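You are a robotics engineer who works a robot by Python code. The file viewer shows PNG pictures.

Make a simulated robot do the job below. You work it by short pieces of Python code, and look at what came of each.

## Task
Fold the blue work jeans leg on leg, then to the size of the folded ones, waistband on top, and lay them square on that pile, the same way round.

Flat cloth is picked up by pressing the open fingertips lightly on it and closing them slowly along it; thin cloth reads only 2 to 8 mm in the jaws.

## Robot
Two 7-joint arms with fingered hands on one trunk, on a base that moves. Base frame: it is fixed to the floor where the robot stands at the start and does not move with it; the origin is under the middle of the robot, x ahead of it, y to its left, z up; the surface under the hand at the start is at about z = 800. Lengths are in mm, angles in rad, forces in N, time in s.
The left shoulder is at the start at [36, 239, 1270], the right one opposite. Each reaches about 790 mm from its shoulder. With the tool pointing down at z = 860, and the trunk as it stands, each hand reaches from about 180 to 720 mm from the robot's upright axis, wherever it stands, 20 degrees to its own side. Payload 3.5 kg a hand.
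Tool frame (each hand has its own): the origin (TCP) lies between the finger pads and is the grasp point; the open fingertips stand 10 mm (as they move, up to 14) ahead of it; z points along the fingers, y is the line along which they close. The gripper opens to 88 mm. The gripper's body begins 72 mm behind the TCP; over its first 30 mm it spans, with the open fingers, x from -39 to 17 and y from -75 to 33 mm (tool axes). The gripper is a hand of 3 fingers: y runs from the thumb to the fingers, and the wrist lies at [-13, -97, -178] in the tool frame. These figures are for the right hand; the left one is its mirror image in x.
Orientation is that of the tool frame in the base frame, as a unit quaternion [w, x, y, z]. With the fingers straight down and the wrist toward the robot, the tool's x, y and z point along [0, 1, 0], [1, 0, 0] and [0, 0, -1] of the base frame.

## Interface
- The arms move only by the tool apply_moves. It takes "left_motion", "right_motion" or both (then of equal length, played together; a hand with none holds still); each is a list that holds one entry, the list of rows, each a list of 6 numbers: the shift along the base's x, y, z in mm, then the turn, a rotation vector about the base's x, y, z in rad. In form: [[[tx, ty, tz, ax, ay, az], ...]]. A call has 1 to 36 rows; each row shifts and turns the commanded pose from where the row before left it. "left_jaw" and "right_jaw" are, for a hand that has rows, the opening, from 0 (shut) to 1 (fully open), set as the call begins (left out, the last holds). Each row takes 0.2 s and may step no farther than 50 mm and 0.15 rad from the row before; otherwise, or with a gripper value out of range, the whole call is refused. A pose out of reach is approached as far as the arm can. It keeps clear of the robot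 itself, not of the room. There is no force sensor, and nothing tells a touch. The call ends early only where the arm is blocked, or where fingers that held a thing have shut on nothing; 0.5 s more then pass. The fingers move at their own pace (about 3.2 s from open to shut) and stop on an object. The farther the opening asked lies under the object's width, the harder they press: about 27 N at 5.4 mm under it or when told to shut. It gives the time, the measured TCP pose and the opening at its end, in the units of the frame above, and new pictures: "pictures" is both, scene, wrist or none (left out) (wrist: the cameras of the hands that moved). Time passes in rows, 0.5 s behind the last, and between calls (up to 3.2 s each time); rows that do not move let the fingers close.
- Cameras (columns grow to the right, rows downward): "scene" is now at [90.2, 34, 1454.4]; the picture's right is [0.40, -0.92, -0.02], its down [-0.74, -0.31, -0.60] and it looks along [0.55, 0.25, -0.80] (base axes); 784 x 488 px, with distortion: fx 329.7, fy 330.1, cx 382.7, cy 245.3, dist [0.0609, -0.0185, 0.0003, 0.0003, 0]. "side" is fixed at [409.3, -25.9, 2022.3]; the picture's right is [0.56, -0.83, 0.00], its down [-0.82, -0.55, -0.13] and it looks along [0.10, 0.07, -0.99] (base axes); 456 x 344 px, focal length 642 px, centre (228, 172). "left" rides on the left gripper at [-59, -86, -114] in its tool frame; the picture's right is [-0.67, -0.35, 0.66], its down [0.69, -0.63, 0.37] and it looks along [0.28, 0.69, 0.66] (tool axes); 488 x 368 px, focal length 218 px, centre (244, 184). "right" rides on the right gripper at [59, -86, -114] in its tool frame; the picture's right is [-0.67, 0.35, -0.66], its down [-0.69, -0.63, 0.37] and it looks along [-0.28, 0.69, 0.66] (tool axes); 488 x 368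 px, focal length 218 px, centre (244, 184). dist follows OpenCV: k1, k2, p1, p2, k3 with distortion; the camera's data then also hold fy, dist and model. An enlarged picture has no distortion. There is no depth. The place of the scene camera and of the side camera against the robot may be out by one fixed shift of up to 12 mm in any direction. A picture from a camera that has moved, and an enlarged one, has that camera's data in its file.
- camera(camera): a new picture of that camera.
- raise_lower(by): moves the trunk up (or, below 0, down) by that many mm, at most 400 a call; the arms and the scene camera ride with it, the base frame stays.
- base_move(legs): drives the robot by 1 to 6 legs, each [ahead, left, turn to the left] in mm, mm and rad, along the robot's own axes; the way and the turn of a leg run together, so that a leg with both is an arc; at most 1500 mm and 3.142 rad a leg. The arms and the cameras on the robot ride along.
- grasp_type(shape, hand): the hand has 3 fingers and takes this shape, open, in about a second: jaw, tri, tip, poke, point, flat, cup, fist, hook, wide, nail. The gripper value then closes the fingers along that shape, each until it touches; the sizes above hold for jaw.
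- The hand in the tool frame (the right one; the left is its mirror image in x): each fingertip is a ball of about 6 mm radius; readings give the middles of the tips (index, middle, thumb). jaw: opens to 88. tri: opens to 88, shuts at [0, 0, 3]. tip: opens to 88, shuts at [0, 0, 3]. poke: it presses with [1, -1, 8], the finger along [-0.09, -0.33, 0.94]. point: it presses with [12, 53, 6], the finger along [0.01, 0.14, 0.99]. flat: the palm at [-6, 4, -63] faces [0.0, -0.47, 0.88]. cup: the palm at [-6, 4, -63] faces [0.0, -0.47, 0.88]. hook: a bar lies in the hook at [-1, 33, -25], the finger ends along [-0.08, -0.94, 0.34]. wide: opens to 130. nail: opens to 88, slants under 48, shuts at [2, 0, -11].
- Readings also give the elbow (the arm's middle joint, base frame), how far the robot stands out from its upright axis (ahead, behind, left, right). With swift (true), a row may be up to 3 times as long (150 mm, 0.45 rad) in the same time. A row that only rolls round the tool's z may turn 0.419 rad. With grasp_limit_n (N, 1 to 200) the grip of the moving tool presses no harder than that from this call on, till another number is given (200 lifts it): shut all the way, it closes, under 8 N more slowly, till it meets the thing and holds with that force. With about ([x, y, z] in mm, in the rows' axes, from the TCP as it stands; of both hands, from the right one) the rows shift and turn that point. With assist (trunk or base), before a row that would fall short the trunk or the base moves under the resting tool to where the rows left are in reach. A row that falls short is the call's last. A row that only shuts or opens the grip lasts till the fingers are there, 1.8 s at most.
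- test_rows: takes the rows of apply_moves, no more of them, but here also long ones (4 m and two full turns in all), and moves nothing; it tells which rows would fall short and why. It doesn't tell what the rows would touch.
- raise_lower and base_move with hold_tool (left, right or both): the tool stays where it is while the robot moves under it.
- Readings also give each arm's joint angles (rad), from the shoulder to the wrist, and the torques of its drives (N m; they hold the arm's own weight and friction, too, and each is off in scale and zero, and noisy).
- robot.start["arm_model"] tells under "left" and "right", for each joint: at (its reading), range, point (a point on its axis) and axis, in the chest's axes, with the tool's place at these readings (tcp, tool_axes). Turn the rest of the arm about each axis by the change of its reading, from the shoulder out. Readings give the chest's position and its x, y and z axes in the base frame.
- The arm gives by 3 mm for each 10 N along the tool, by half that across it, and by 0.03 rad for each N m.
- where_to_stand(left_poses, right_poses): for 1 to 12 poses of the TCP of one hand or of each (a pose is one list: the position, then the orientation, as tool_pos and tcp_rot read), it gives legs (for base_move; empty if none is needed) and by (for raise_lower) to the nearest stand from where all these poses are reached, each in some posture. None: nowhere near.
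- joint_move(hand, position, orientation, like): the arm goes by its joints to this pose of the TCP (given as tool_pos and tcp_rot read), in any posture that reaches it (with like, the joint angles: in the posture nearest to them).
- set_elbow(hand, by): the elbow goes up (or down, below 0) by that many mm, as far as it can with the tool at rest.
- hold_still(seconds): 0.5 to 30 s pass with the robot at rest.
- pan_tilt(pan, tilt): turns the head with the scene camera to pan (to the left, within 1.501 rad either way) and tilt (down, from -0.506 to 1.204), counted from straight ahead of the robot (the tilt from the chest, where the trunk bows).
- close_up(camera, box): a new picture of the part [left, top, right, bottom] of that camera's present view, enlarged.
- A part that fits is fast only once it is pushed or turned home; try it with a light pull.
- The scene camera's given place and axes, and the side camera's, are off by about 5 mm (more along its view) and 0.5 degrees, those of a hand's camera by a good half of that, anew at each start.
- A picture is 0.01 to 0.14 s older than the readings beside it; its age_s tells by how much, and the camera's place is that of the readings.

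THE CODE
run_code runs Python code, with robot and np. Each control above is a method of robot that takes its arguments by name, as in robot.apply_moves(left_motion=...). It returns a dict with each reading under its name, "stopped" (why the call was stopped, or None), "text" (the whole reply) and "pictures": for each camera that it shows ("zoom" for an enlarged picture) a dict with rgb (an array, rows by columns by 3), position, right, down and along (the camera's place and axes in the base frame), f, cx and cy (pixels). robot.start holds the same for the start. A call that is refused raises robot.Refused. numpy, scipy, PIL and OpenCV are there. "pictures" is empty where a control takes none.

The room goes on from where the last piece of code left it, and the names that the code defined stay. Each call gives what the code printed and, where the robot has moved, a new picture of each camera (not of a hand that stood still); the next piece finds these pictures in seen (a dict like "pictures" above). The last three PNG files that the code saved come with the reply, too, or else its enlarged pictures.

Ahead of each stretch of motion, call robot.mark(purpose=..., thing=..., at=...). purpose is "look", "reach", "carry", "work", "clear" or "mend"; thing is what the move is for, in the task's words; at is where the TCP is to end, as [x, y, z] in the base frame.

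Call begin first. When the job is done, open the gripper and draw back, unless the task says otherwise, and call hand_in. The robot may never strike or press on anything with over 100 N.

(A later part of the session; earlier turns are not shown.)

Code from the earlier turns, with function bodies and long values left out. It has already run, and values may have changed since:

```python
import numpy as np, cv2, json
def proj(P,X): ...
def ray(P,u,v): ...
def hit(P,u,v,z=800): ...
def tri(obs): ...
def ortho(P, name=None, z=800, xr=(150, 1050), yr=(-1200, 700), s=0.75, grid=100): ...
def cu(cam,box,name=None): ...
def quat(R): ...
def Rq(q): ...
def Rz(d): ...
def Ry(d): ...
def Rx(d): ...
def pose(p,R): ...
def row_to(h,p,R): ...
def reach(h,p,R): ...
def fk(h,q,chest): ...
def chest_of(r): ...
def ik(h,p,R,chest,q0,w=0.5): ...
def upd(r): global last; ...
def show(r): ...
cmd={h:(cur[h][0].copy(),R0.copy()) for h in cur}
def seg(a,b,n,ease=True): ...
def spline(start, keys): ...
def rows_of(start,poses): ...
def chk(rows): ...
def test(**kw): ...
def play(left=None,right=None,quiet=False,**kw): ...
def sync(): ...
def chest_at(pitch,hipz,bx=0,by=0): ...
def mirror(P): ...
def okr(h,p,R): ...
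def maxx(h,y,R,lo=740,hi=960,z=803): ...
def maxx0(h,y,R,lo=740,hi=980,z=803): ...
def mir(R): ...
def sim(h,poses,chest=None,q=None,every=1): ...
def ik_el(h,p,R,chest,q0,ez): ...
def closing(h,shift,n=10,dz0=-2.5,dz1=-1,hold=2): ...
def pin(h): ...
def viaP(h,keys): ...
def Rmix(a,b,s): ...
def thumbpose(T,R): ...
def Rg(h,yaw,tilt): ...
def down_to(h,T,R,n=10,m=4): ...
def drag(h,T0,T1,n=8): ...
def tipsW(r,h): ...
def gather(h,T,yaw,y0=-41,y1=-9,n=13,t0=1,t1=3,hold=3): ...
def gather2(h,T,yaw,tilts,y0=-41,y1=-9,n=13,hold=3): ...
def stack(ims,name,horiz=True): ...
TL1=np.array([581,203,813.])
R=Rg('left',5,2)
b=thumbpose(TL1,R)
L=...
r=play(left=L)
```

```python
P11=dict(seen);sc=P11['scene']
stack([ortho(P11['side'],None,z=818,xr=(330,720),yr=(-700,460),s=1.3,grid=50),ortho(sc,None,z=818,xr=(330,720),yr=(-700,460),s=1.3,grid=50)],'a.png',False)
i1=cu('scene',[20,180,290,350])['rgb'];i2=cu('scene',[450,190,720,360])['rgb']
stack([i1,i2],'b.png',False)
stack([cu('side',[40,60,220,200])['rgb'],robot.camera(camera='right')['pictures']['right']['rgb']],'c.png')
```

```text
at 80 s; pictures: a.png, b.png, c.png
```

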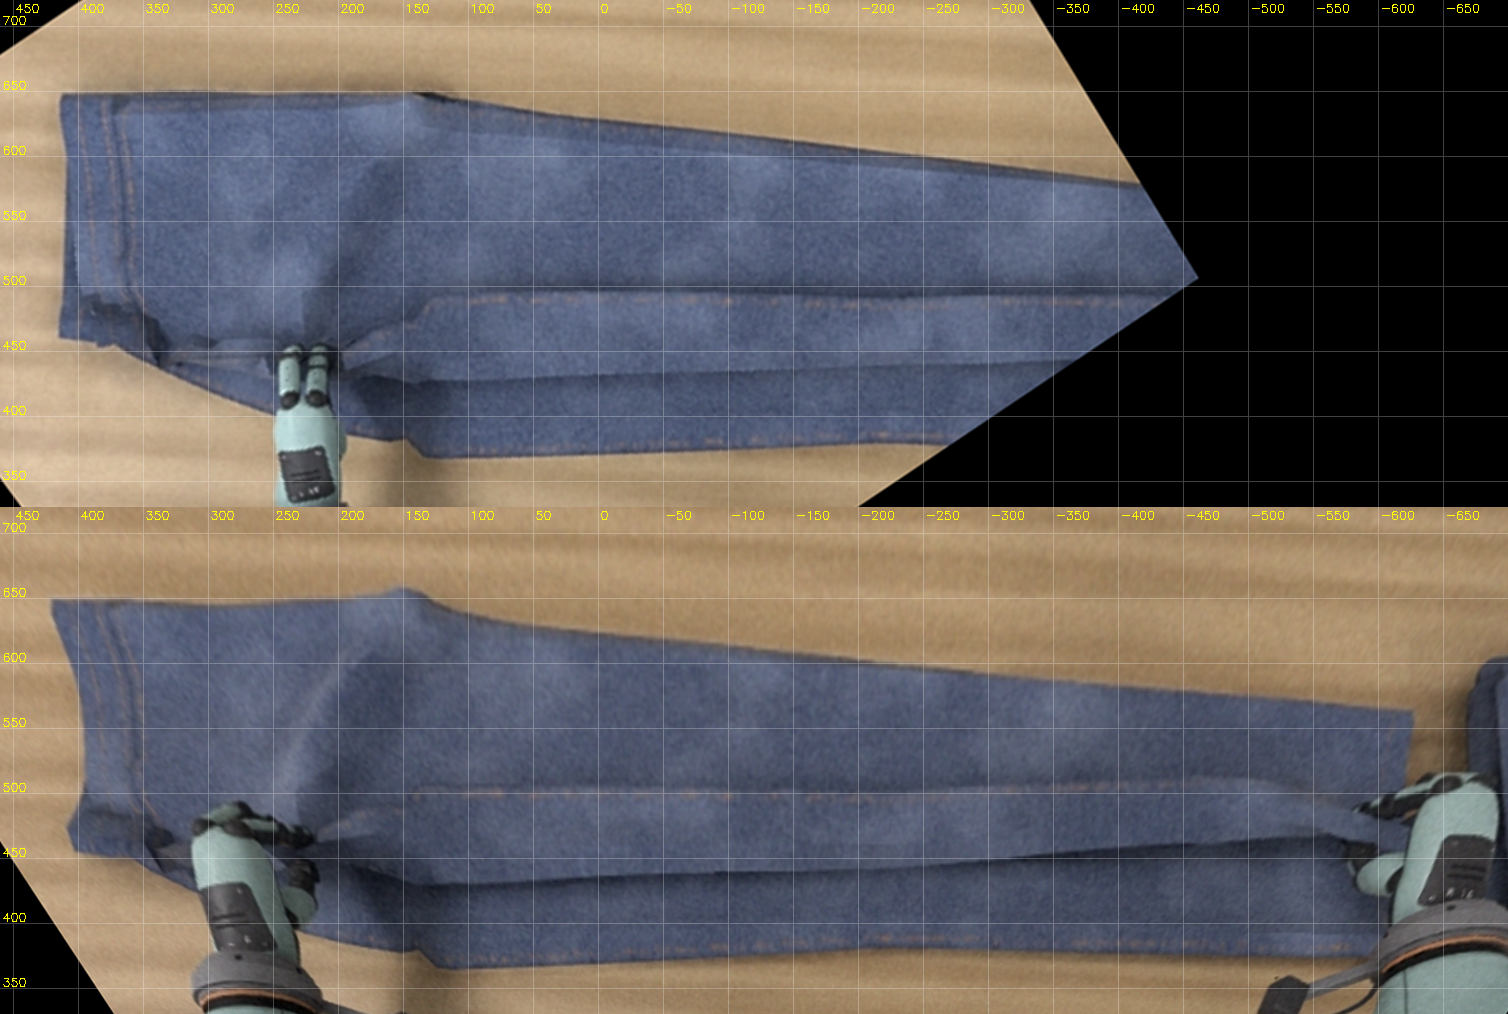

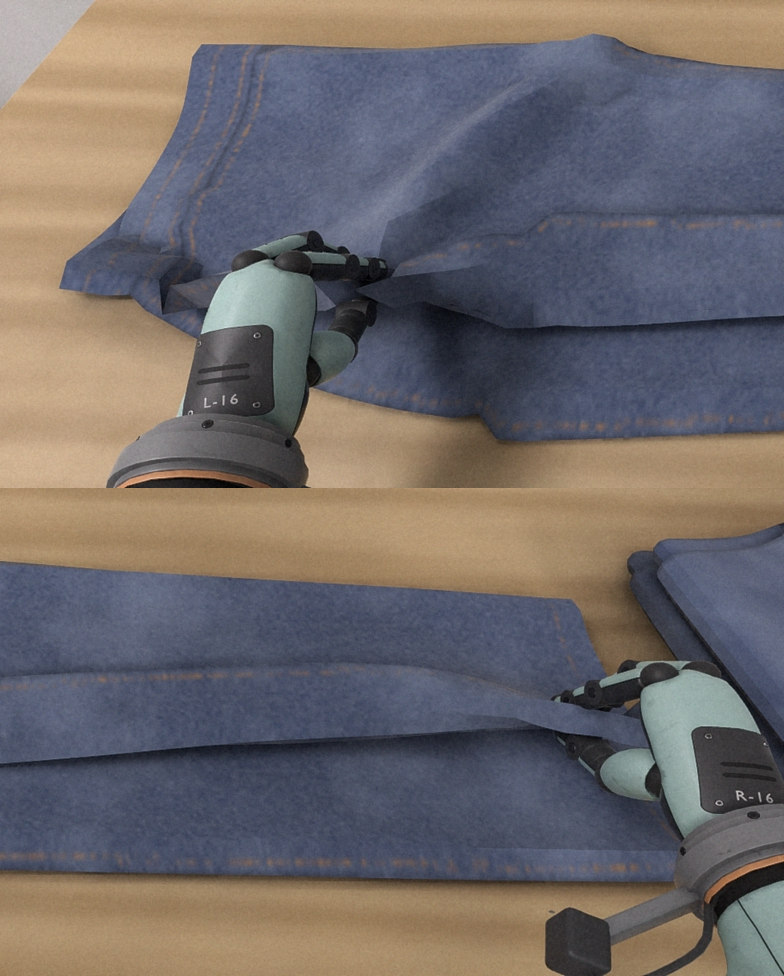

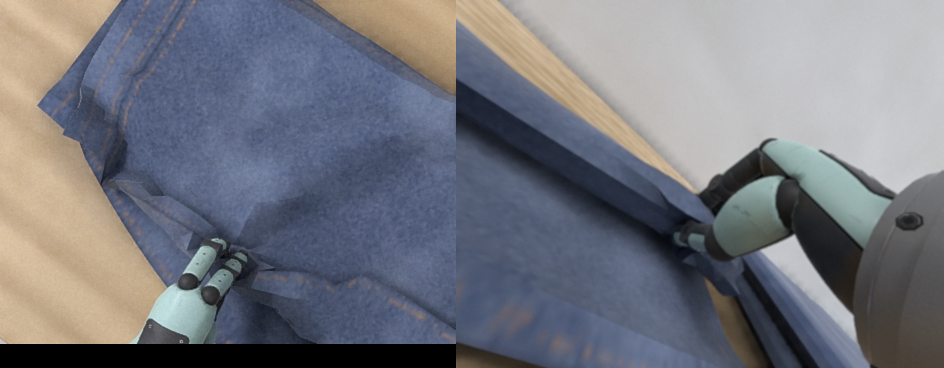

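```python
p,R=cmd['left']
L=spline(cmd['left'],[(5,p+[0,0,2],R),(9,p+[-38,-4,18],Rg('left',12,44)),(12,np.array([410,200,900.]),Rg('left',20,32))])
L2=spline(L[-1],[(5,np.array([470,130,905.]),Rg('left',50,14)),(11,np.array([520,70,870.]),Rg('left',85,0))])
L3=seg(L2[-1],([520,70,816],L2[-1][1]),3);L4=seg(L3[-1],([355,70,816],L2[-1][1]),8)
test(left=L+L2);sim('left',L+L2+L3+L4,every=4);test(left=(L+L2+L3+L4))
```

```text
{'left_motion': (20.7, 0.122, 23)}
left hand would fall short: row 11, 12, 13 (row 11: joint 4 at its end (1 is at the shoulder); short by 11.0 mm and 0.07 rad; another posture of the arm reaches the last pose; with assist the robot looks for a place from which the rows are in reach)
left fingertips at the last pose, as now bent (base frame): [[525.0, 74.0, 870.0], [511.0, 74.0, 869.0], [518.0, 62.0, 870.0]]
left 0 [446. 211. 841.] e 0.0 0.0 elb [  65.  376. 1006.] wr [250. 190. 888.] [-0.03  1.3  -0.55  2.26 -0.5  -1.23  2.27]
left 4 [446. 211. 843.] e 0.0 0.0 elb [  65.  376. 1008.] wr [250. 190. 890.] [-0.03  1.3  -0.55  2.27 -0.5  -1.24  2.27]
left 8 [408. 207. 859.] e 0.0 0.0 elb [  49.  383. 1034.] wr [216. 180. 920.] [-0.15  1.38 -0.47  2.43 -0.36 -1.35  2.26]
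left 12 [423. 184. 902.] e 22.5 0.02 elb [ 78. 224. 834.] wr [ 286.  123. 1003.] [ 0.11  0.47 -0.    2.48  0.32 -1.78  1.24]
left 16 [470. 130. 905.] e 0.0 0.0 elb [193.  49. 830.] wr [ 372.   33. 1054.] [ 0.53 -0.08  0.01  2.24  0.04 -2.35  1.35]
left 20 [506.  87. 888.] e 0.0 0.0 elb [236. -26. 876.] wr [ 459.  -15. 1057.] [ 0.79 -0.31  0.19  1.86 -0.2  -2.45  1.74]
left 24 [520.  70. 832.] e 0.0 0.0 elb [240. -38. 885.] wr [ 499.  -25. 1010.] [ 0.83 -0.35  0.31  1.63 -0.23 -2.42  2.02]
left 28 [463.  70. 816.] e 0.0 0.0 elb [191. -34. 855.] wr [442. -25. 994.] [ 0.61 -0.37  0.14  1.85 -0.15 -2.53  2.07]
left 32 [369.  70. 816.] e 0.0 0.0 elb [112. -29. 829.] wr [348. -25. 994.] [ 0.28 -0.37 -0.13  2.19 -0.01 -2.75  2.19]
left 33 [355.  70. 816.] e 0.0 0.0 elb [100. -28. 828.] wr [334. -25. 994.] [ 0.23 -0.37 -0.17  2.23 -0.01 -2.77  2.2 ]
{'left_motion': (25.5, 0.122, 34)}
left hand would fall short: row 11, 12, 13 (row 11: joint 4 at its end (1 is at the shoulder); short by 11.0 mm and 0.07 rad; another posture of the arm reaches the last pose; with assist the robot looks for a place from which the rows are in reach)
left fingertips at the last pose, as now bent (base frame): [[360.0, 74.0, 816.0], [346.0, 74.0, 815.0], [353.0, 62.0, 816.0]]
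at 80 s; pictures: scene, side
```

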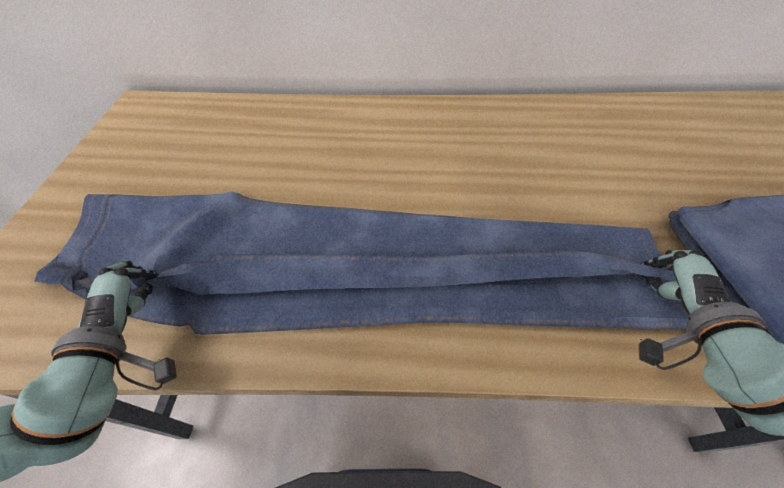

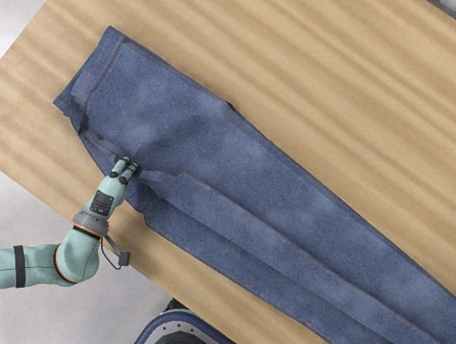

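```python
p,R=cmd['left']
L=spline(cmd['left'],[(5,p+[0,0,2],R),(9,p+[-34,-2,18],Rg('left',4,44)),(12,np.array([425,205,890.]),Rg('left',-10,32))])
L2=spline(L[-1],[(5,np.array([480,135,900.]),Rg('left',-45,12)),(11,np.array([520,70,870.]),Rg('left',-85,0))])
L3=seg(L2[-1],([520,70,816],L2[-1][1]),3);L4=seg(L3[-1],([355,70,816],L2[-1][1]),8)
sim('left',L+L2+L3+L4,every=3);test(left=(L+L2+L3+L4))
```

```text
left 0 [446. 211. 841.] e 0.0 0.0 elb [  65.  376. 1006.] wr [250. 190. 888.] [-0.03  1.3  -0.55  2.26 -0.5  -1.23  2.27]
left 3 [446. 211. 842.] e 0.0 0.0 elb [  65.  376. 1007.] wr [250. 190. 889.] [-0.03  1.3  -0.55  2.26 -0.5  -1.23  2.27]
left 6 [429. 211. 848.] e 0.0 0.0 elb [  59.  384. 1037.] wr [233. 199. 902.] [-0.1   1.4  -0.52  2.32 -0.51 -1.2   2.32]
left 9 [413. 208. 867.] e 0.0 0.0 elb [  73.  392. 1117.] wr [225. 223. 941.] [-0.21  1.67 -0.43  2.39 -0.48 -1.08  2.45]
left 12 [438. 190. 894.] e 0.0 0.0 elb [ 111.  371. 1205.] wr [ 279.  249. 1006.] [-0.17  1.98 -0.3   2.32 -0.53 -0.58  2.51]
left 15 [471. 148. 900.] e 0.1 0.0 elb [ 140.  380. 1159.] wr [ 365.  243. 1044.] [ 0.77  1.76 -0.92  2.14  1.6  -0.27  0.07]
left 18 [496. 111. 896.] e 0.0 0.0 elb [ 198.  366. 1106.] wr [ 441.  219. 1059.] [ 0.92  1.49 -0.86  1.91  2.12 -0.81 -0.38]
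left 21 [515.  79. 878.] e 0.0 0.0 elb [ 259.  330. 1075.] wr [ 505.  182. 1053.] [ 1.08  1.25 -0.92  1.67  2.28 -1.2  -0.56]
left 24 [520.  70. 832.] e 0.0 0.0 elb [ 277.  310. 1048.] wr [ 524.  168. 1010.] [ 1.07  1.12 -0.96  1.55  2.27 -1.26 -0.68]
left 27 [486.  70. 816.] e 0.0 0.0 elb [ 256.  326. 1045.] wr [491. 168. 994.] [ 0.99  1.19 -0.96  1.69  2.2  -1.17 -0.67]
left 30 [412.  70. 816.] e 0.0 0.0 elb [ 212.  356. 1065.] wr [416. 168. 994.] [ 0.86  1.36 -0.94  2.01  2.09 -1.01 -0.6 ]
left 33 [355.  70. 816.] e 0.0 0.0 elb [ 180.  372. 1086.] wr [359. 168. 994.] [ 0.75  1.49 -0.94  2.22  1.98 -0.87 -0.56]
{'left_motion': (25.5, 0.14, 34)}
every row is in reach
left fingertips at the last pose, as now bent (base frame): [[350.0, 69.0, 816.0], [364.0, 72.0, 815.0], [355.0, 82.0, 816.0]]
at 80 s; pictures: scene, side
```

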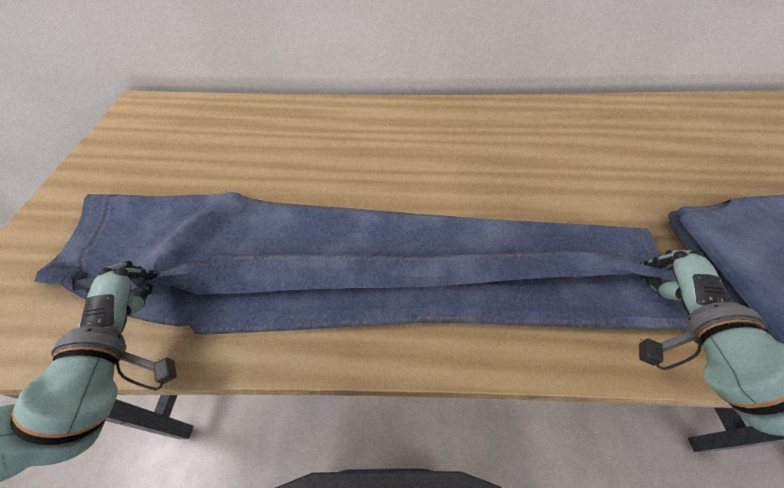

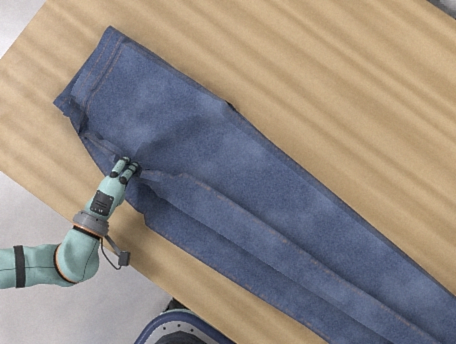

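```python
p,R=cmd['left']
L=spline(cmd['left'],[(4,p+[0,0,0],R),(8,p+[-32,-2,18],Rg('left',10,44)),(12,np.array([435,205,895.]),Rg('left',6,22))])
L2=spline(L[-1],[(4,np.array([485,150,900.]),Rg('left',-15,4)),(13,np.array([520,70,868.]),Rg('left',-85,0))])
sim('left',L+L2,every=3);test(left=L+L2)
robot.mark(purpose="clear",thing="outer strip of the far leg",at=[435,205,895])
r=play(left=L,left_jaw=1.0,quiet=True)
robot.mark(purpose="reach",thing="rolled strip of the far leg",at=[520,70,868])
r=play(left=L2)
```

```text
left 0 [446. 211. 841.] e 0.0 0.0 elb [  65.  376. 1006.] wr [250. 190. 888.] [-0.03  1.3  -0.55  2.26 -0.5  -1.23  2.27]
left 3 [446. 211. 841.] e 0.0 0.0 elb [  65.  376. 1006.] wr [250. 190. 888.] [-0.03  1.3  -0.55  2.26 -0.5  -1.23  2.27]
left 6 [419. 210. 853.] e 0.0 0.0 elb [  54.  383. 1034.] wr [225. 189. 910.] [-0.12  1.38 -0.49  2.37 -0.42 -1.28  2.28]
left 9 [418. 208. 874.] e 0.0 0.0 elb [  81.  391. 1107.] wr [240. 195. 971.] [-0.1   1.63 -0.39  2.48 -0.02 -1.22  2.23]
left 12 [450. 190. 897.] e 0.0 0.0 elb [ 114.  386. 1146.] wr [ 304.  199. 1038.] [ 0.24  1.75 -0.41  2.4   0.61 -0.96  1.76]
left 15 [485. 150. 900.] e 0.0 0.0 elb [ 167.  377. 1105.] wr [ 383.  190. 1071.] [ 0.68  1.55 -0.6   2.17  1.31 -1.02  1.02]
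left 18 [503. 118. 896.] e 0.0 0.0 elb [ 197.  365. 1078.] wr [ 427.  192. 1069.] [ 0.79  1.41 -0.63  2.    1.65 -1.01  0.37]
left 21 [515.  91. 885.] e 0.0 0.0 elb [ 235.  340. 1047.] wr [ 477.  185. 1061.] [ 0.88  1.23 -0.65  1.8   1.99 -1.21 -0.15]
left 24 [520.  70. 868.] e 0.0 0.0 elb [ 273.  306. 1027.] wr [ 524.  168. 1046.] [ 0.98  1.07 -0.69  1.58  2.23 -1.5  -0.5 ]
{'left_motion': (21.5, 0.136, 25)}
every row is in reach
left fingertips at the last pose, as now bent (base frame): [[515.0, 69.0, 868.0], [529.0, 72.0, 867.0], [520.0, 82.0, 868.0]]
left err [0.3 1.5 3.3] rot [ 0.004  0.004 -0.002] w 85.5
left err [-0.3  1.3  3. ] rot [ 0.002  0.    -0.003] w 85.5
t 88.1 stopped None base [-0.7, -149.2, -0.003] chest [28.6, -151.5, 1110.8] [ 0.982  0.001 -0.188] travel [-190.0, 265.0] out [580.0, 230.0, 540.0, 610.0]
left [519.7, 71.3, 871.0] z [-0.  0. -1.] y [ 0.08 -1.   -0.  ] w 85.5 elb [271.0, 311.0, 1035.0] q [0.995, 1.096, -0.712, 1.602, 2.246, -1.478, -0.51] tq [8.41, 8.57, 5.81, 0.58, 0.18, 0.46, 0.15]
right [455.2, -563.0, 842.2] z [ 0.63 -0.11 -0.76] y [ 0.75 -0.13  0.64] w 0.0 elb [122.0, -689.0, 1120.0] q [0.435, 1.693, -1.098, 2.243, -0.33, -1.264, 2.639] tq [3.28, 8.82, 5.09, 1.01, -0.42, -0.91, 0.04]
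>> left joints allow a turn about the tool's z of: [1.222, -2.443]
at 88 s; pictures: scene, left, side
```

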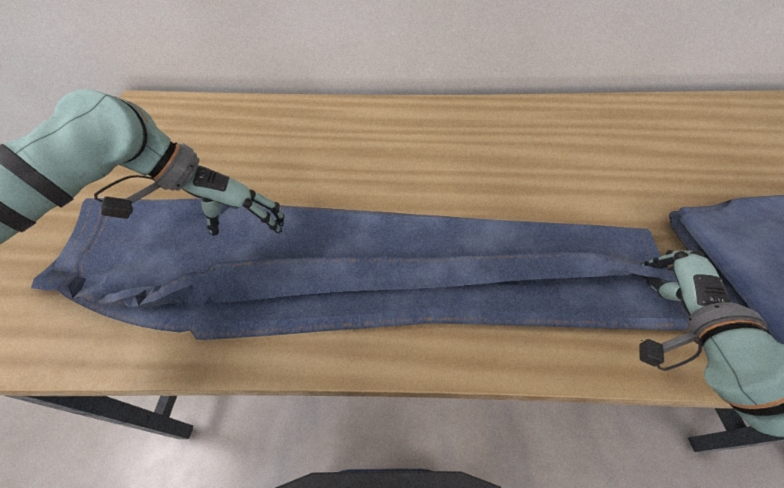

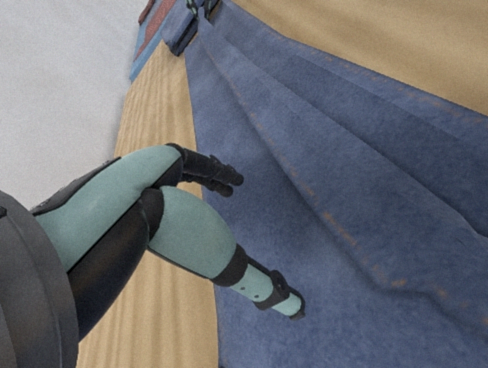

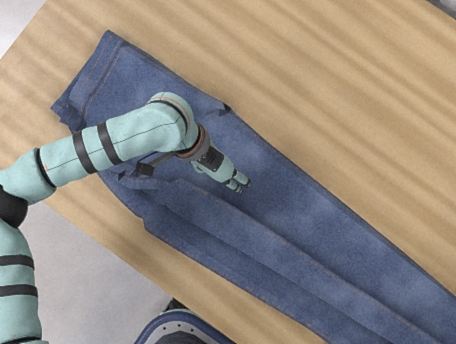

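```python
R=cmd['left'][1]
L=spline(cmd['left'],[(3,np.array([514,70,820.]),R),(4,np.array([503,70,815.5]),R),(11,np.array([382,70,816.5]),R),(13,np.array([352,70,828.]),R),(15,np.array([345,70,865.]),R)])
test(left=L)
robot.mark(purpose="work",thing="rolled strip of the far leg",at=[345,70,865])
r=play(left=L)
```

```text
{'left_motion': (22.6, 0.0, 15)}
every row is in reach
left fingertips at the last pose, as now bent (base frame): [[344.0, 23.0, 866.0], [358.0, 23.0, 865.0], [341.0, 122.0, 867.0]]
left err [-0.9  1.4  3.6] rot [ 0.002 -0.002  0.001] w 85.5
t 91.6 stopped None base [-0.7, -149.2, -0.003] chest [27.2, -151.2, 1110.9] [ 0.982  0.    -0.186] travel [-190.0, 265.0] out [470.0, 230.0, 600.0, 610.0]
left [344.1, 71.4, 868.6] z [ 0.  0. -1.] y [ 0.09 -1.   -0.  ] w 85.5 elb [154.0, 380.0, 1085.0] q [0.525, 1.508, -0.515, 2.318, 2.091, -1.087, -0.408] tq [4.62, 8.94, 4.91, 0.34, 0.27, 0.26, 0.1]
right [454.8, -562.8, 842.4] z [ 0.64 -0.11 -0.76] y [ 0.75 -0.13  0.65] w 0.0 elb [122.0, -689.0, 1119.0] q [0.436, 1.691, -1.098, 2.241, -0.33, -1.262, 2.635] tq [3.95, 8.82, 5.27, 0.77, -0.37, -0.8, 0.01]
>> left joints allow a turn about the tool's z of: [3.665, -0.524]
at 92 s; pictures: scene, left, side
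```

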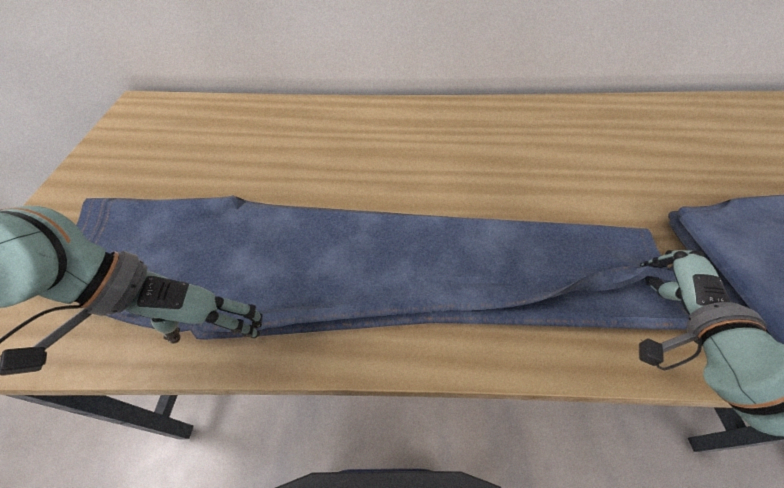

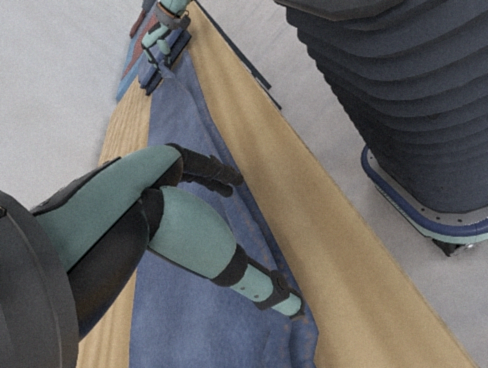

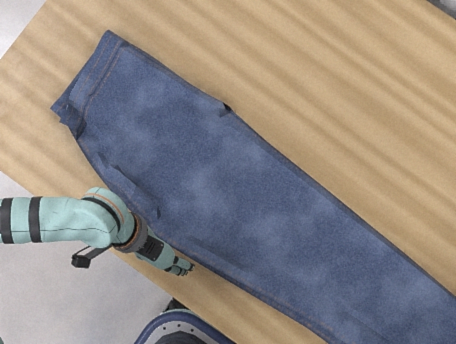

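```python
p,R=cmd['right']
Rr=spline(cmd['right'],[(7,p+[0,0,0],R),(11,p+[-38,4,20],Rg('right',10,38)),(15,np.array([415,-565,915.]),Rg('right',8,20))])
L=spline(cmd['left'],[(5,np.array([360,150,900.]),Rg('left',-70,0)),(15,np.array([400,300,915.]),Rg('left',-10,5))])
test(left=L,right=Rr);sim('left',L,every=5);sim('right',Rr,every=5)
robot.mark(purpose="clear",thing="hem of the far leg",at=[415,-565,915])
r=play(L,Rr,right_jaw=0.8,left_jaw=0.6)
```

```text
{'left_motion': (18.7, 0.105, 15), 'right_motion': (17.1, 0.079, 15)}
every row is in reach
left fingertips at the last pose, as now bent (base frame): [[448.0, 289.0, 921.0], [451.0, 302.0, 920.0], [351.0, 310.0, 913.0]]
right fingertips at the last pose, as now bent (base frame): [[419.0, -560.0, 914.0], [416.0, -574.0, 913.0], [405.0, -563.0, 909.0]]
left 0 [348.  86. 874.] e 0.0 0.0 elb [ 144.  383. 1098.] wr [ 347.  184. 1052.] [ 0.48  1.56 -0.48  2.29  2.13 -1.05 -0.45]
left 5 [363. 165. 903.] e 0.0 0.0 elb [ 108.  363. 1228.] wr [ 331.  259. 1080.] [ 0.27  2.03 -0.47  2.22  2.59 -0.62 -0.92]
left 10 [382. 241. 912.] e 0.0 0.0 elb [  82.  343. 1269.] wr [ 300.  310. 1085.] [ 0.49  2.21 -0.87  2.2   2.83 -0.29 -1.03]
left 14 [400. 300. 915.] e 0.0 0.0 elb [  85.  333. 1283.] wr [ 292.  332. 1084.] [ 0.39  2.27 -0.86  2.16  2.83 -0.04 -0.85]
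right 0 [ 455. -563.  841.] e 0.0 0.0 elb [ 123. -689. 1116.] wr [ 267. -542.  915.] [ 0.44  1.68 -1.1   2.23 -0.33 -1.25  2.63]
right 5 [ 455. -563.  841.] e 0.0 0.0 elb [ 123. -689. 1116.] wr [ 267. -542.  915.] [ 0.44  1.68 -1.1   2.23 -0.33 -1.25  2.63]
right 10 [ 417. -559.  861.] e 0.0 0.0 elb [ 109. -687. 1155.] wr [ 232. -539.  942.] [ 0.39  1.82 -1.11  2.38 -0.31 -1.31  2.69]
right 14 [ 415. -565.  915.] e 0.0 0.0 elb [  88. -653. 1255.] wr [ 263. -556. 1049.] [ 0.47  2.16 -0.92  2.43  0.1  -0.74  2.36]
left err [0.2 1.8 3.3] rot [-0.004 -0.003  0.007] w 52.8
right err [-0.4  0.4  1.5] rot [-0.003  0.    -0.   ] w 71.6
t 95.0 stopped None base [-0.7, -149.2, -0.003] chest [26.9, -150.7, 1110.8] [ 0.982  0.    -0.186] travel [-190.0, 265.0] out [470.0, 230.0, 560.0, 580.0]
left [400.2, 301.8, 918.3] z [ 0.09 -0.02 -1.  ] y [ 0.98 -0.17  0.09] w 52.8 elb [77.0, 334.0, 1282.0] q [0.473, 2.274, -0.929, 2.164, 2.543, -0.066, -0.557] tq [2.55, 11.44, 4.53, -2.11, -0.06, 0.44, 0.16]
right [414.6, -564.6, 916.5] z [ 0.34 -0.05 -0.94] y [ 0.93 -0.13  0.34] w 71.6 elb [85.0, -651.0, 1258.0] q [0.499, 2.176, -0.941, 2.447, 0.103, -0.742, 2.367] tq [3.34, 7.59, 4.34, -0.81, -0.29, -0.41, 0.08]
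>> left joints allow a turn about the tool's z of: [0.0, -0.349]
>> right joints allow a turn about the tool's z of: [1.047, -0.524]
at 95 s; pictures: scene, right, left, side
```

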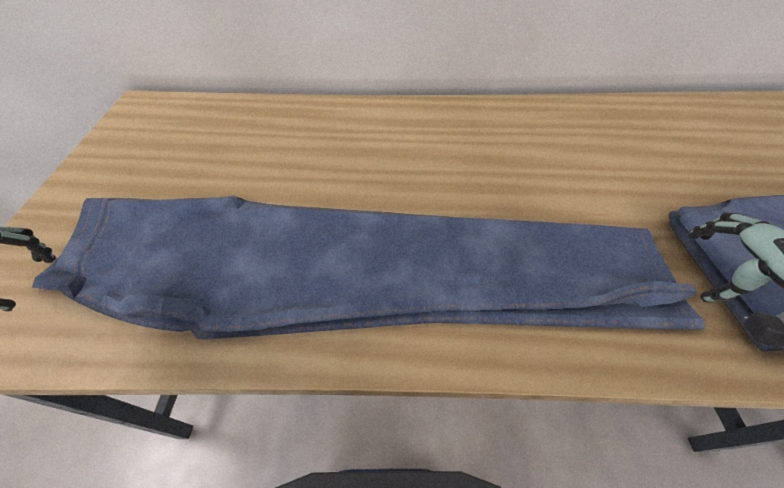

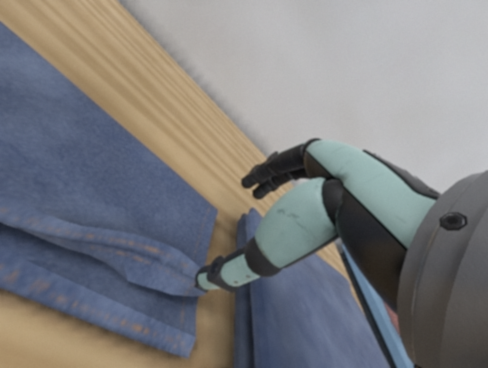

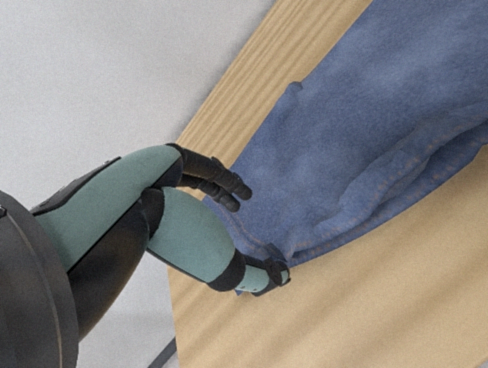

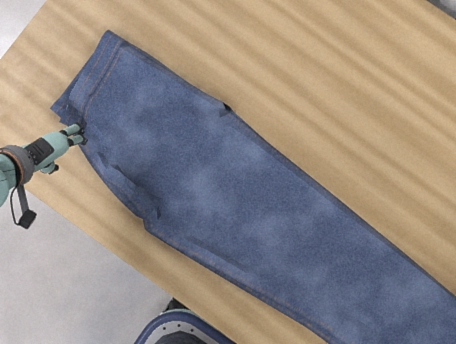

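```python
P12=dict(seen);sc=P12['scene']
stack([ortho(P12['side'],None,z=814,xr=(330,700),yr=(-700,460),s=1.3,grid=50),ortho(sc,None,z=814,xr=(330,700),yr=(-700,460),s=1.3,grid=50)],'a.png',False)
i1=cu('scene',[20,220,240,357])['rgb'];i2=cu('scene',[520,210,740,347])['rgb']
stack([i1,i2],'b.png',False)
stack([cu('side',[40,80,190,240])['rgb'],cu('left',[240,100,488,300])['rgb'],cu('right',[0,180,250,368])['rgb']],'c.png')
```

```text
at 95 s; pictures: a.png, b.png, c.png
```

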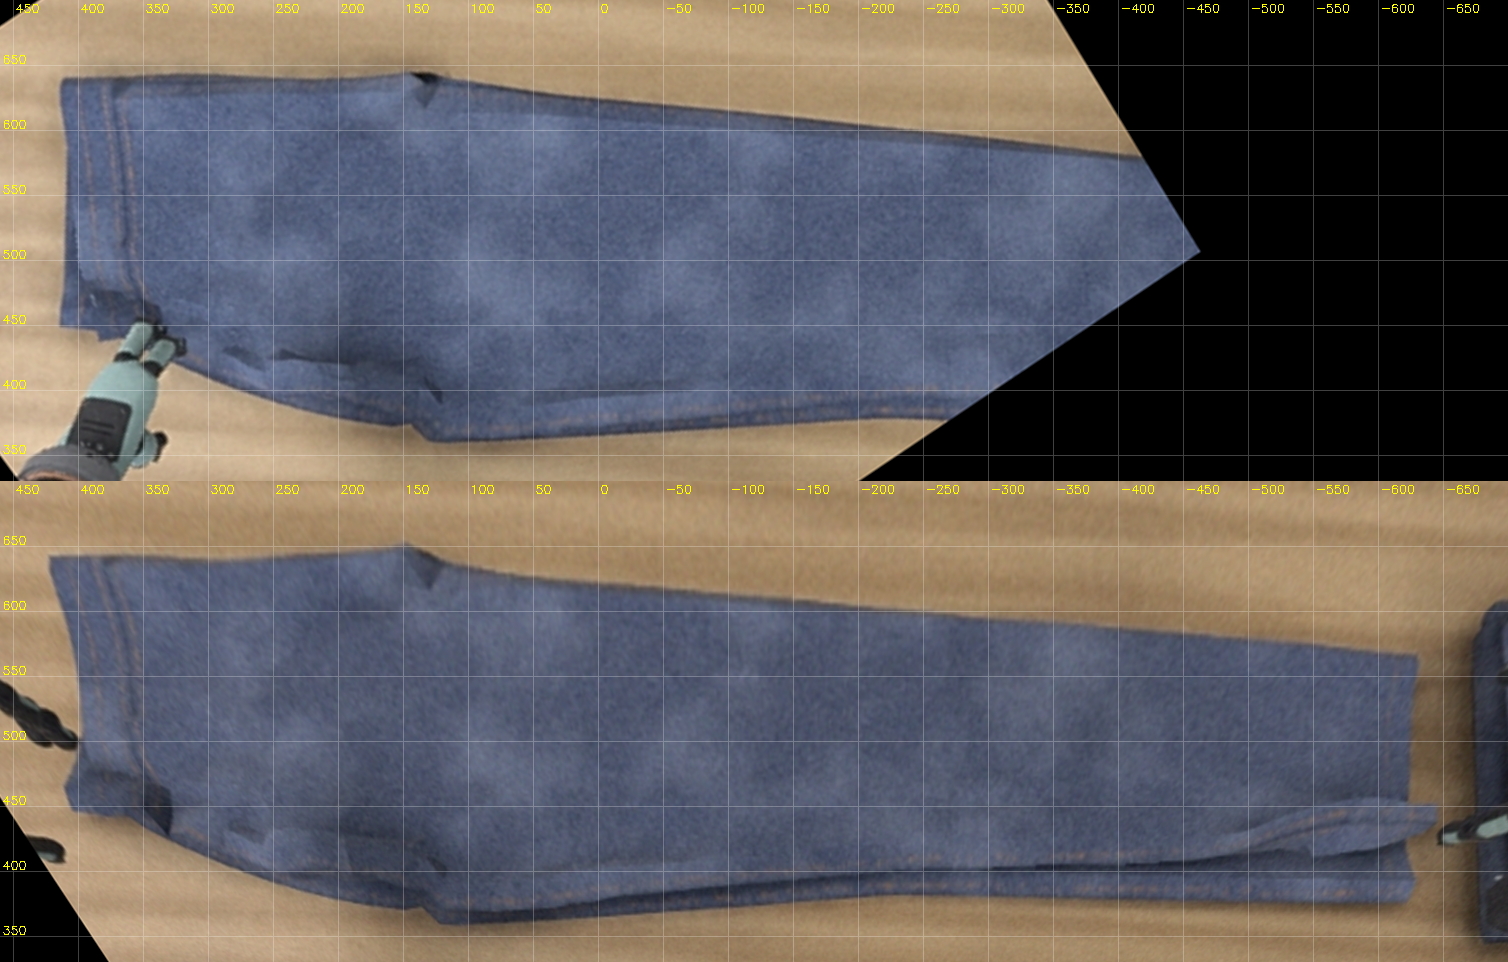

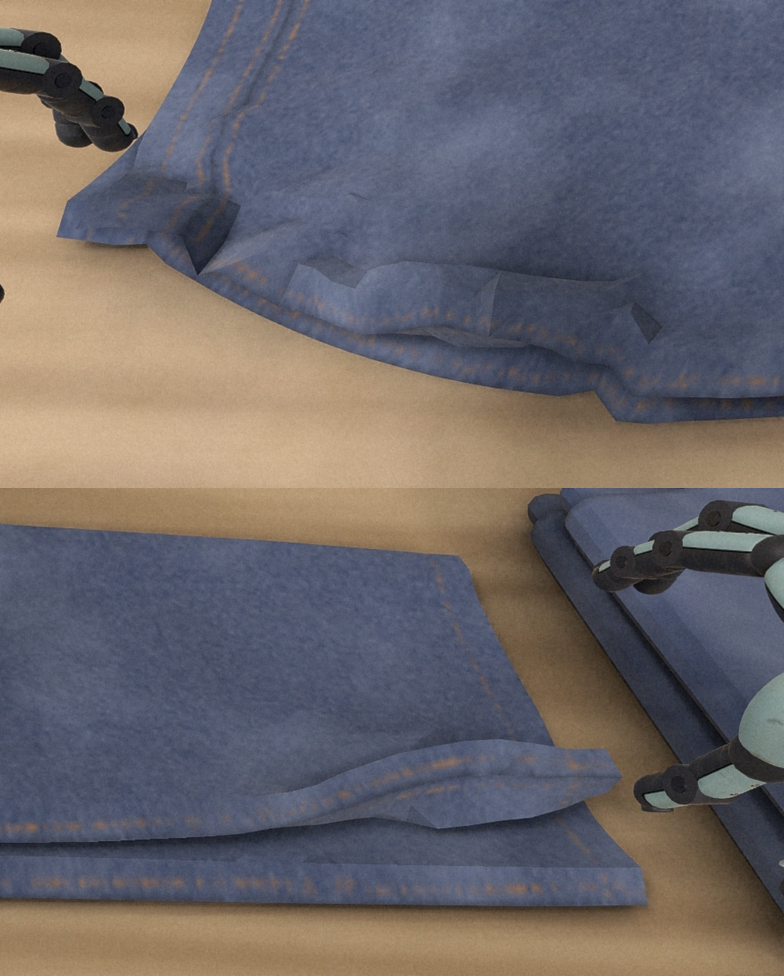

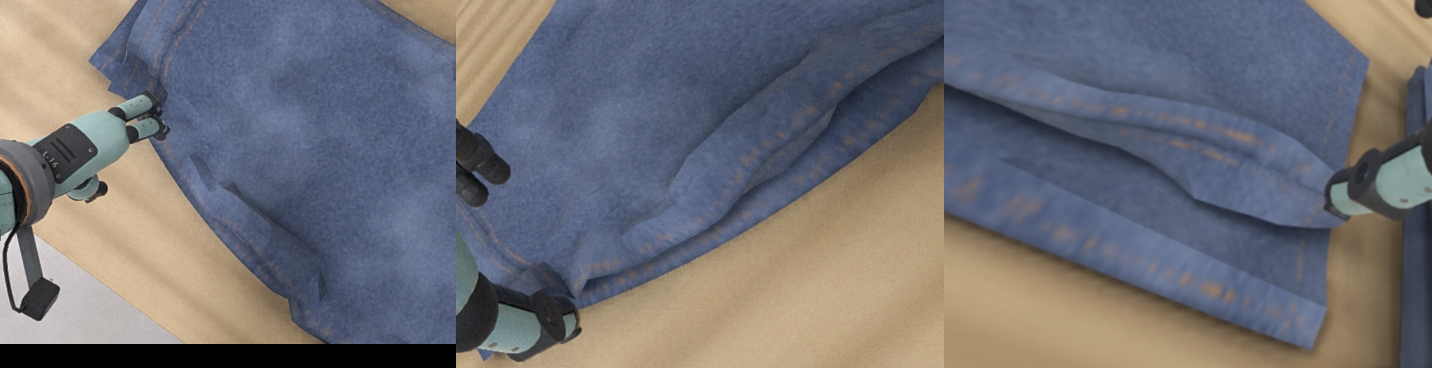

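```python
def fing(F,R,w): return np.array(F,float)-R@np.array([0,w,3.3])
RL=Rg('left',-10,-8);RR=Rg('right',0,-8)
dzL,dzR=-3,-1.3
L=spline(cmd['left'],[(5,fing([470,215,868],RL,32.5),RL),(8,fing([458,205,818+dzL],RL,32.5),RL),(9,fing([445,203,815+dzL],RL,32.5),RL),(12,fing([395,196,816+dzL],RL,32.5),RL),(14,fing([368,192,824+dzL],RL,32.5),RL),(17,fing([375,205,875],RL,32.5),RL)])
Rr=spline(cmd['right'],[(5,fing([492,-580,868],RR,41),RR),(8,fing([478,-582,818+dzR],RR,41),RR),(9,fing([460,-582,815+dzR],RR,41),RR),(12,fing([400,-582,815+dzR],RR,41),RR),(14,fing([372,-582,823+dzR],RR,41),RR),(17,fing([380,-580,875],RR,41),RR)])
test(left=L,right=Rr);sim('left',L,every=2);sim('right',Rr,every=2);
```

```text
{'left_motion': (26.7, 0.045, 17), 'right_motion': (24.7, 0.102, 17)}
every row is in reach
left fingertips at the last pose, as now bent (base frame): [[374.0, 202.0, 878.0], [376.0, 216.0, 878.0], [311.0, 218.0, 887.0]]
right fingertips at the last pose, as now bent (base frame): [[380.0, -575.0, 877.0], [380.0, -589.0, 877.0], [298.0, -580.0, 888.0]]
left 0 [414. 277. 912.] e 0.0 0.0 elb [ 119.  317. 1297.] wr [ 313.  308. 1085.] [ 0.05  2.34 -0.53  2.15  2.6   0.   -0.51]
left 2 [432. 241. 897.] e 0.0 0.0 elb [ 176.  280. 1310.] wr [ 348.  269. 1079.] [-0.31  2.5  -0.19  2.1   2.69  0.03 -0.42]
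left 4 [439. 221. 876.] e 0.5 0.01 elb [ 205.  271. 1298.] wr [ 372.  246. 1066.] [-0.49  2.54  0.    2.04  1.63 -0.09  0.77]
left 6 [433. 213. 836.] e 0.0 0.0 elb [ 196.  318. 1244.] wr [ 365.  238. 1026.] [-0.78  2.33  0.35  2.03  1.15 -0.33  1.21]
left 8 [414. 209. 820.] e 0.0 0.0 elb [ 186.  333. 1226.] wr [ 346.  233. 1009.] [-0.91  2.25  0.46  2.08  0.98 -0.41  1.35]
left 10 [380. 204. 820.] e 0.0 0.0 elb [ 155.  352. 1217.] wr [ 312.  229. 1010.] [-0.88  2.13  0.45  2.21  0.93 -0.52  1.38]
left 12 [347. 199. 823.] e 0.0 0.0 elb [ 116.  370. 1200.] wr [ 279.  224. 1013.] [-0.85  1.97  0.44  2.33  0.94 -0.65  1.33]
left 14 [337. 199. 840.] e 0.0 0.0 elb [  84.  380. 1183.] wr [ 269.  224. 1029.] [-0.85  1.84  0.52  2.38  1.1  -0.77  1.18]
left 16 [344. 211. 883.] e 0.0 0.0 elb [  50.  385. 1168.] wr [ 276.  235. 1072.] [-0.85  1.7   0.74  2.38  1.43 -0.95  0.95]
right 0 [ 428. -569.  912.] e 0.0 0.0 elb [  95. -654. 1252.] wr [ 290. -566. 1060.] [ 0.39  2.14 -0.76  2.34  0.35 -0.6   2.08]
right 2 [ 446. -576.  897.] e 0.0 0.0 elb [ 142. -629. 1274.] wr [ 339. -581. 1070.] [-0.21  2.26 -0.19  2.11  0.77 -0.33  1.69]
right 4 [ 452. -580.  877.] e 0.1 0.0 elb [ 169. -628. 1257.] wr [ 381. -592. 1066.] [-0.53  2.26  0.14  1.91  1.71 -0.39  0.76]
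right 6 [ 445. -582.  839.] e 0.0 0.0 elb [ 185. -628. 1242.] wr [ 374. -594. 1028.] [-0.75  2.28  0.25  1.89  1.43 -0.29  0.98]
right 8 [ 420. -582.  823.] e 0.0 0.0 elb [ 161. -649. 1223.] wr [ 349. -595. 1012.] [-0.82  2.16  0.32  1.96  1.21 -0.37  1.13]
right 10 [ 378. -582.  823.] e 0.0 0.0 elb [  96. -679. 1187.] wr [ 307. -595. 1012.] [-0.76  1.89  0.36  2.1   1.21 -0.6   1.05]
right 12 [ 342. -582.  825.] e 0.0 0.0 elb [  40. -688. 1158.] wr [ 271. -595. 1015.] [-0.85  1.67  0.51  2.2   1.23 -0.75  0.96]
right 14 [ 332. -582.  841.] e 0.0 0.0 elb [  17. -687. 1152.] wr [ 261. -594. 1031.] [-0.91  1.59  0.63  2.25  1.31 -0.84  0.9 ]
right 16 [ 340. -580.  884.] e 0.0 0.0 elb [   9. -686. 1154.] wr [ 269. -593. 1074.] [-0.93  1.56  0.82  2.26  1.51 -0.99  0.85]
at 95 s; pictures: scene, side
```

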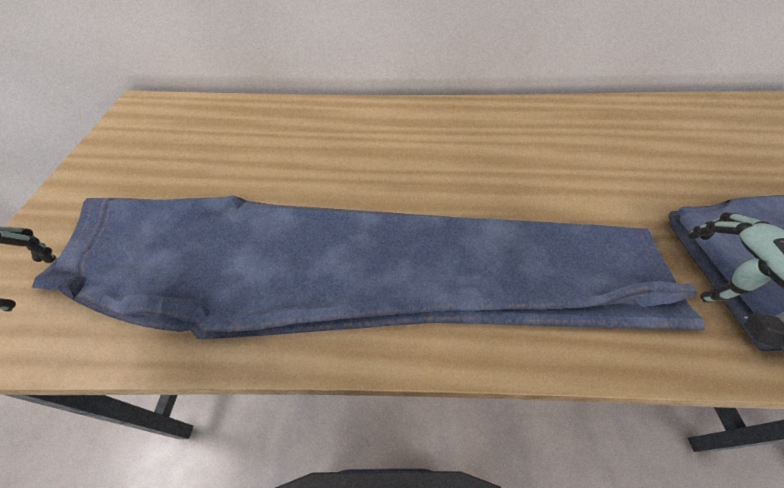

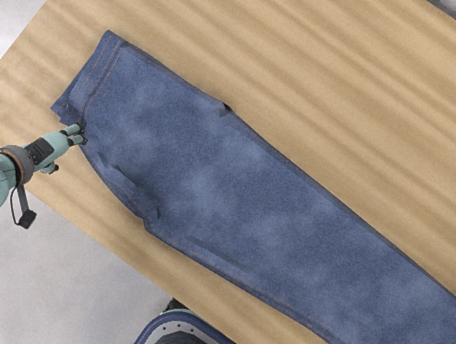

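```python
robot.mark(purpose="reach",thing="curled seam of the top leg",at=[445,-582,839])
r=robot.set_elbow(hand='left',by=-200);upd(r)
r=robot.set_elbow(hand='right',by=-150);upd(r);show(r)
test(left=L,right=Rr);sim('left',L,every=4);sim('right',Rr,every=4);
```

```text
t 99.7 stopped None base [-0.7, -149.2, -0.003] chest [26.1, -151.0, 1111.2] [ 0.983  0.    -0.185] travel [-190.0, 265.0] out [470.0, 230.0, 580.0, 590.0]
left [399.6, 301.9, 918.5] z [ 0.09 -0.02 -1.  ] y [ 0.98 -0.17  0.09] w 52.8 elb [9.0, 373.0, 1137.0] q [2.32, 2.347, -2.368, 2.15, 1.628, -0.785, 0.314] tq [2.35, -6.18, 5.82, -0.41, -0.18, 0.5, 0.16]
right [414.6, -566.0, 916.2] z [ 0.34 -0.05 -0.94] y [ 0.93 -0.13  0.34] w 71.6 elb [15.0, -676.0, 1141.0] q [2.288, 2.309, -2.539, 2.421, 0.511, -0.801, 1.529] tq [1.42, -4.07, 6.23, 0.53, -0.36, 0.14, 0.04]
>> right hand out of reach, approached as far as the arm can: row 1
{'left_motion': (26.7, 0.045, 17), 'right_motion': (24.7, 0.102, 17)}
every row is in reach
left fingertips at the last pose, as now bent (base frame): [[374.0, 202.0, 878.0], [376.0, 216.0, 878.0], [311.0, 218.0, 887.0]]
right fingertips at the last pose, as now bent (base frame): [[380.0, -575.0, 877.0], [380.0, -589.0, 877.0], [298.0, -580.0, 888.0]]
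left 0 [414. 277. 912.] e 0.0 0.0 elb [  45.  379. 1160.] wr [ 313.  308. 1085.] [ 2.34  2.2  -2.44  2.16  1.52 -0.75  0.5 ]
left 4 [439. 221. 876.] e 0.0 0.0 elb [ 160.  358. 1224.] wr [ 371.  245. 1065.] [ 2.25  1.74 -2.52  2.12  1.4  -0.63  0.9 ]
left 8 [414. 209. 820.] e 0.0 0.0 elb [ 179.  358. 1208.] wr [ 346.  233. 1009.] [ 1.97  1.68 -2.42  2.18  0.95 -0.55  1.28]
left 12 [347. 199. 823.] e 0.0 0.0 elb [ 117.  374. 1196.] wr [ 279.  224. 1013.] [ 1.95  1.9  -2.45  2.4   0.82 -0.68  1.32]
left 16 [344. 211. 883.] e 0.0 0.0 elb [  52.  376. 1185.] wr [ 276.  235. 1072.] [ 2.01  2.13 -2.24  2.46  1.32 -0.88  0.93]
right 0 [ 428. -569.  912.] e 0.0 0.0 elb [  49. -680. 1166.] wr [ 290. -566. 1060.] [ 2.27  2.17 -2.5   2.33  0.69 -0.76  1.46]
right 4 [ 452. -580.  877.] e 0.0 0.0 elb [ 147. -666. 1216.] wr [ 381. -593. 1067.] [ 2.21  1.8  -2.49  1.98  1.5  -0.66  0.86]
right 8 [ 420. -582.  823.] e 0.0 0.0 elb [ 149. -669. 1205.] wr [ 349. -595. 1012.] [ 2.02  1.79 -2.49  2.04  1.14 -0.51  1.09]
right 12 [ 342. -582.  825.] e 0.0 0.0 elb [  52. -679. 1181.] wr [ 271. -595. 1015.] [ 2.    2.12 -2.46  2.26  1.09 -0.65  0.99]
right 16 [ 340. -580.  884.] e 0.0 0.0 elb [  13. -673. 1177.] wr [ 269. -593. 1074.] [ 1.97  2.27 -2.19  2.34  1.44 -0.89  0.81]
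at 100 s; pictures: scene, side
```

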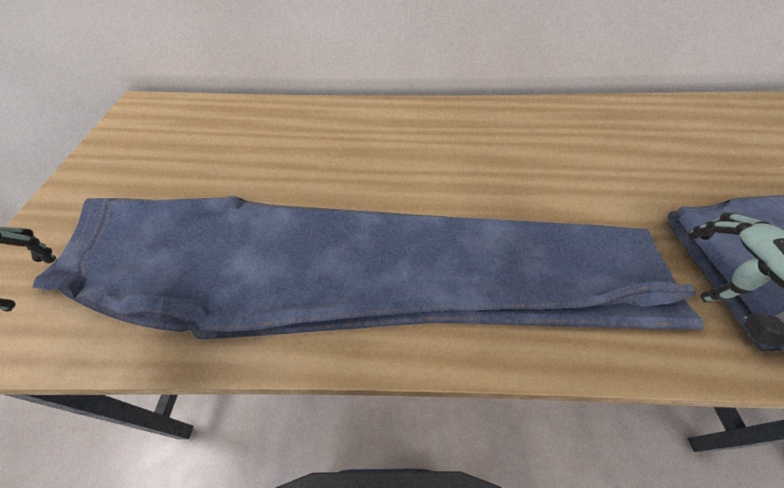

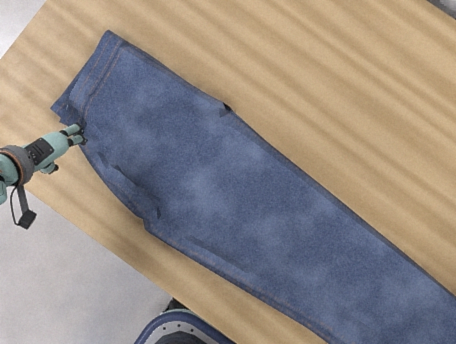

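```python
robot.mark(purpose="work",thing="curled seam of the top leg",at=[float(v) for v in Rr[-1][0]])
r=play(L,Rr)
i1=cu('scene',[20,220,240,357])['rgb'];i2=cu('scene',[520,210,740,347])['rgb']
stack([i1,i2],'b.png',False)
```

```text
left err [-0.4  2.2  3.6] rot [-0.002 -0.002  0.002] w 52.8
right err [-0.1 -0.4  1.1] rot [-0.    -0.007 -0.004] w 71.6
t 103.6 stopped None base [-0.7, -149.2, -0.003] chest [26.4, -151.0, 1110.7] [ 0.983  0.    -0.186] travel [-190.0, 265.0] out [410.0, 230.0, 600.0, 580.0]
left [343.4, 212.7, 886.4] z [-0.14  0.02 -0.99] y [ 0.98 -0.17 -0.14] w 52.8 elb [52.0, 373.0, 1199.0] q [1.751, 2.131, -1.972, 2.477, 1.351, -0.827, 0.922] tq [2.42, 1.16, 4.57, -0.4, -0.19, 0.12, 0.13]
right [339.8, -580.4, 885.1] z [-0.13  0.   -0.99] y [ 0.99 -0.   -0.13] w 71.6 elb [21.0, -668.0, 1205.0] q [1.646, 2.238, -1.922, 2.36, 1.419, -0.756, 0.829] tq [2.1, 0.72, 5.88, -0.86, -0.17, 0.4, 0.02]
>> left joints allow a turn about the tool's z of: [1.571, -0.175]
>> right joints allow a turn about the tool's z of: [1.396, -1.396]
at 104 s; pictures: scene, right, left, side, b.png
```

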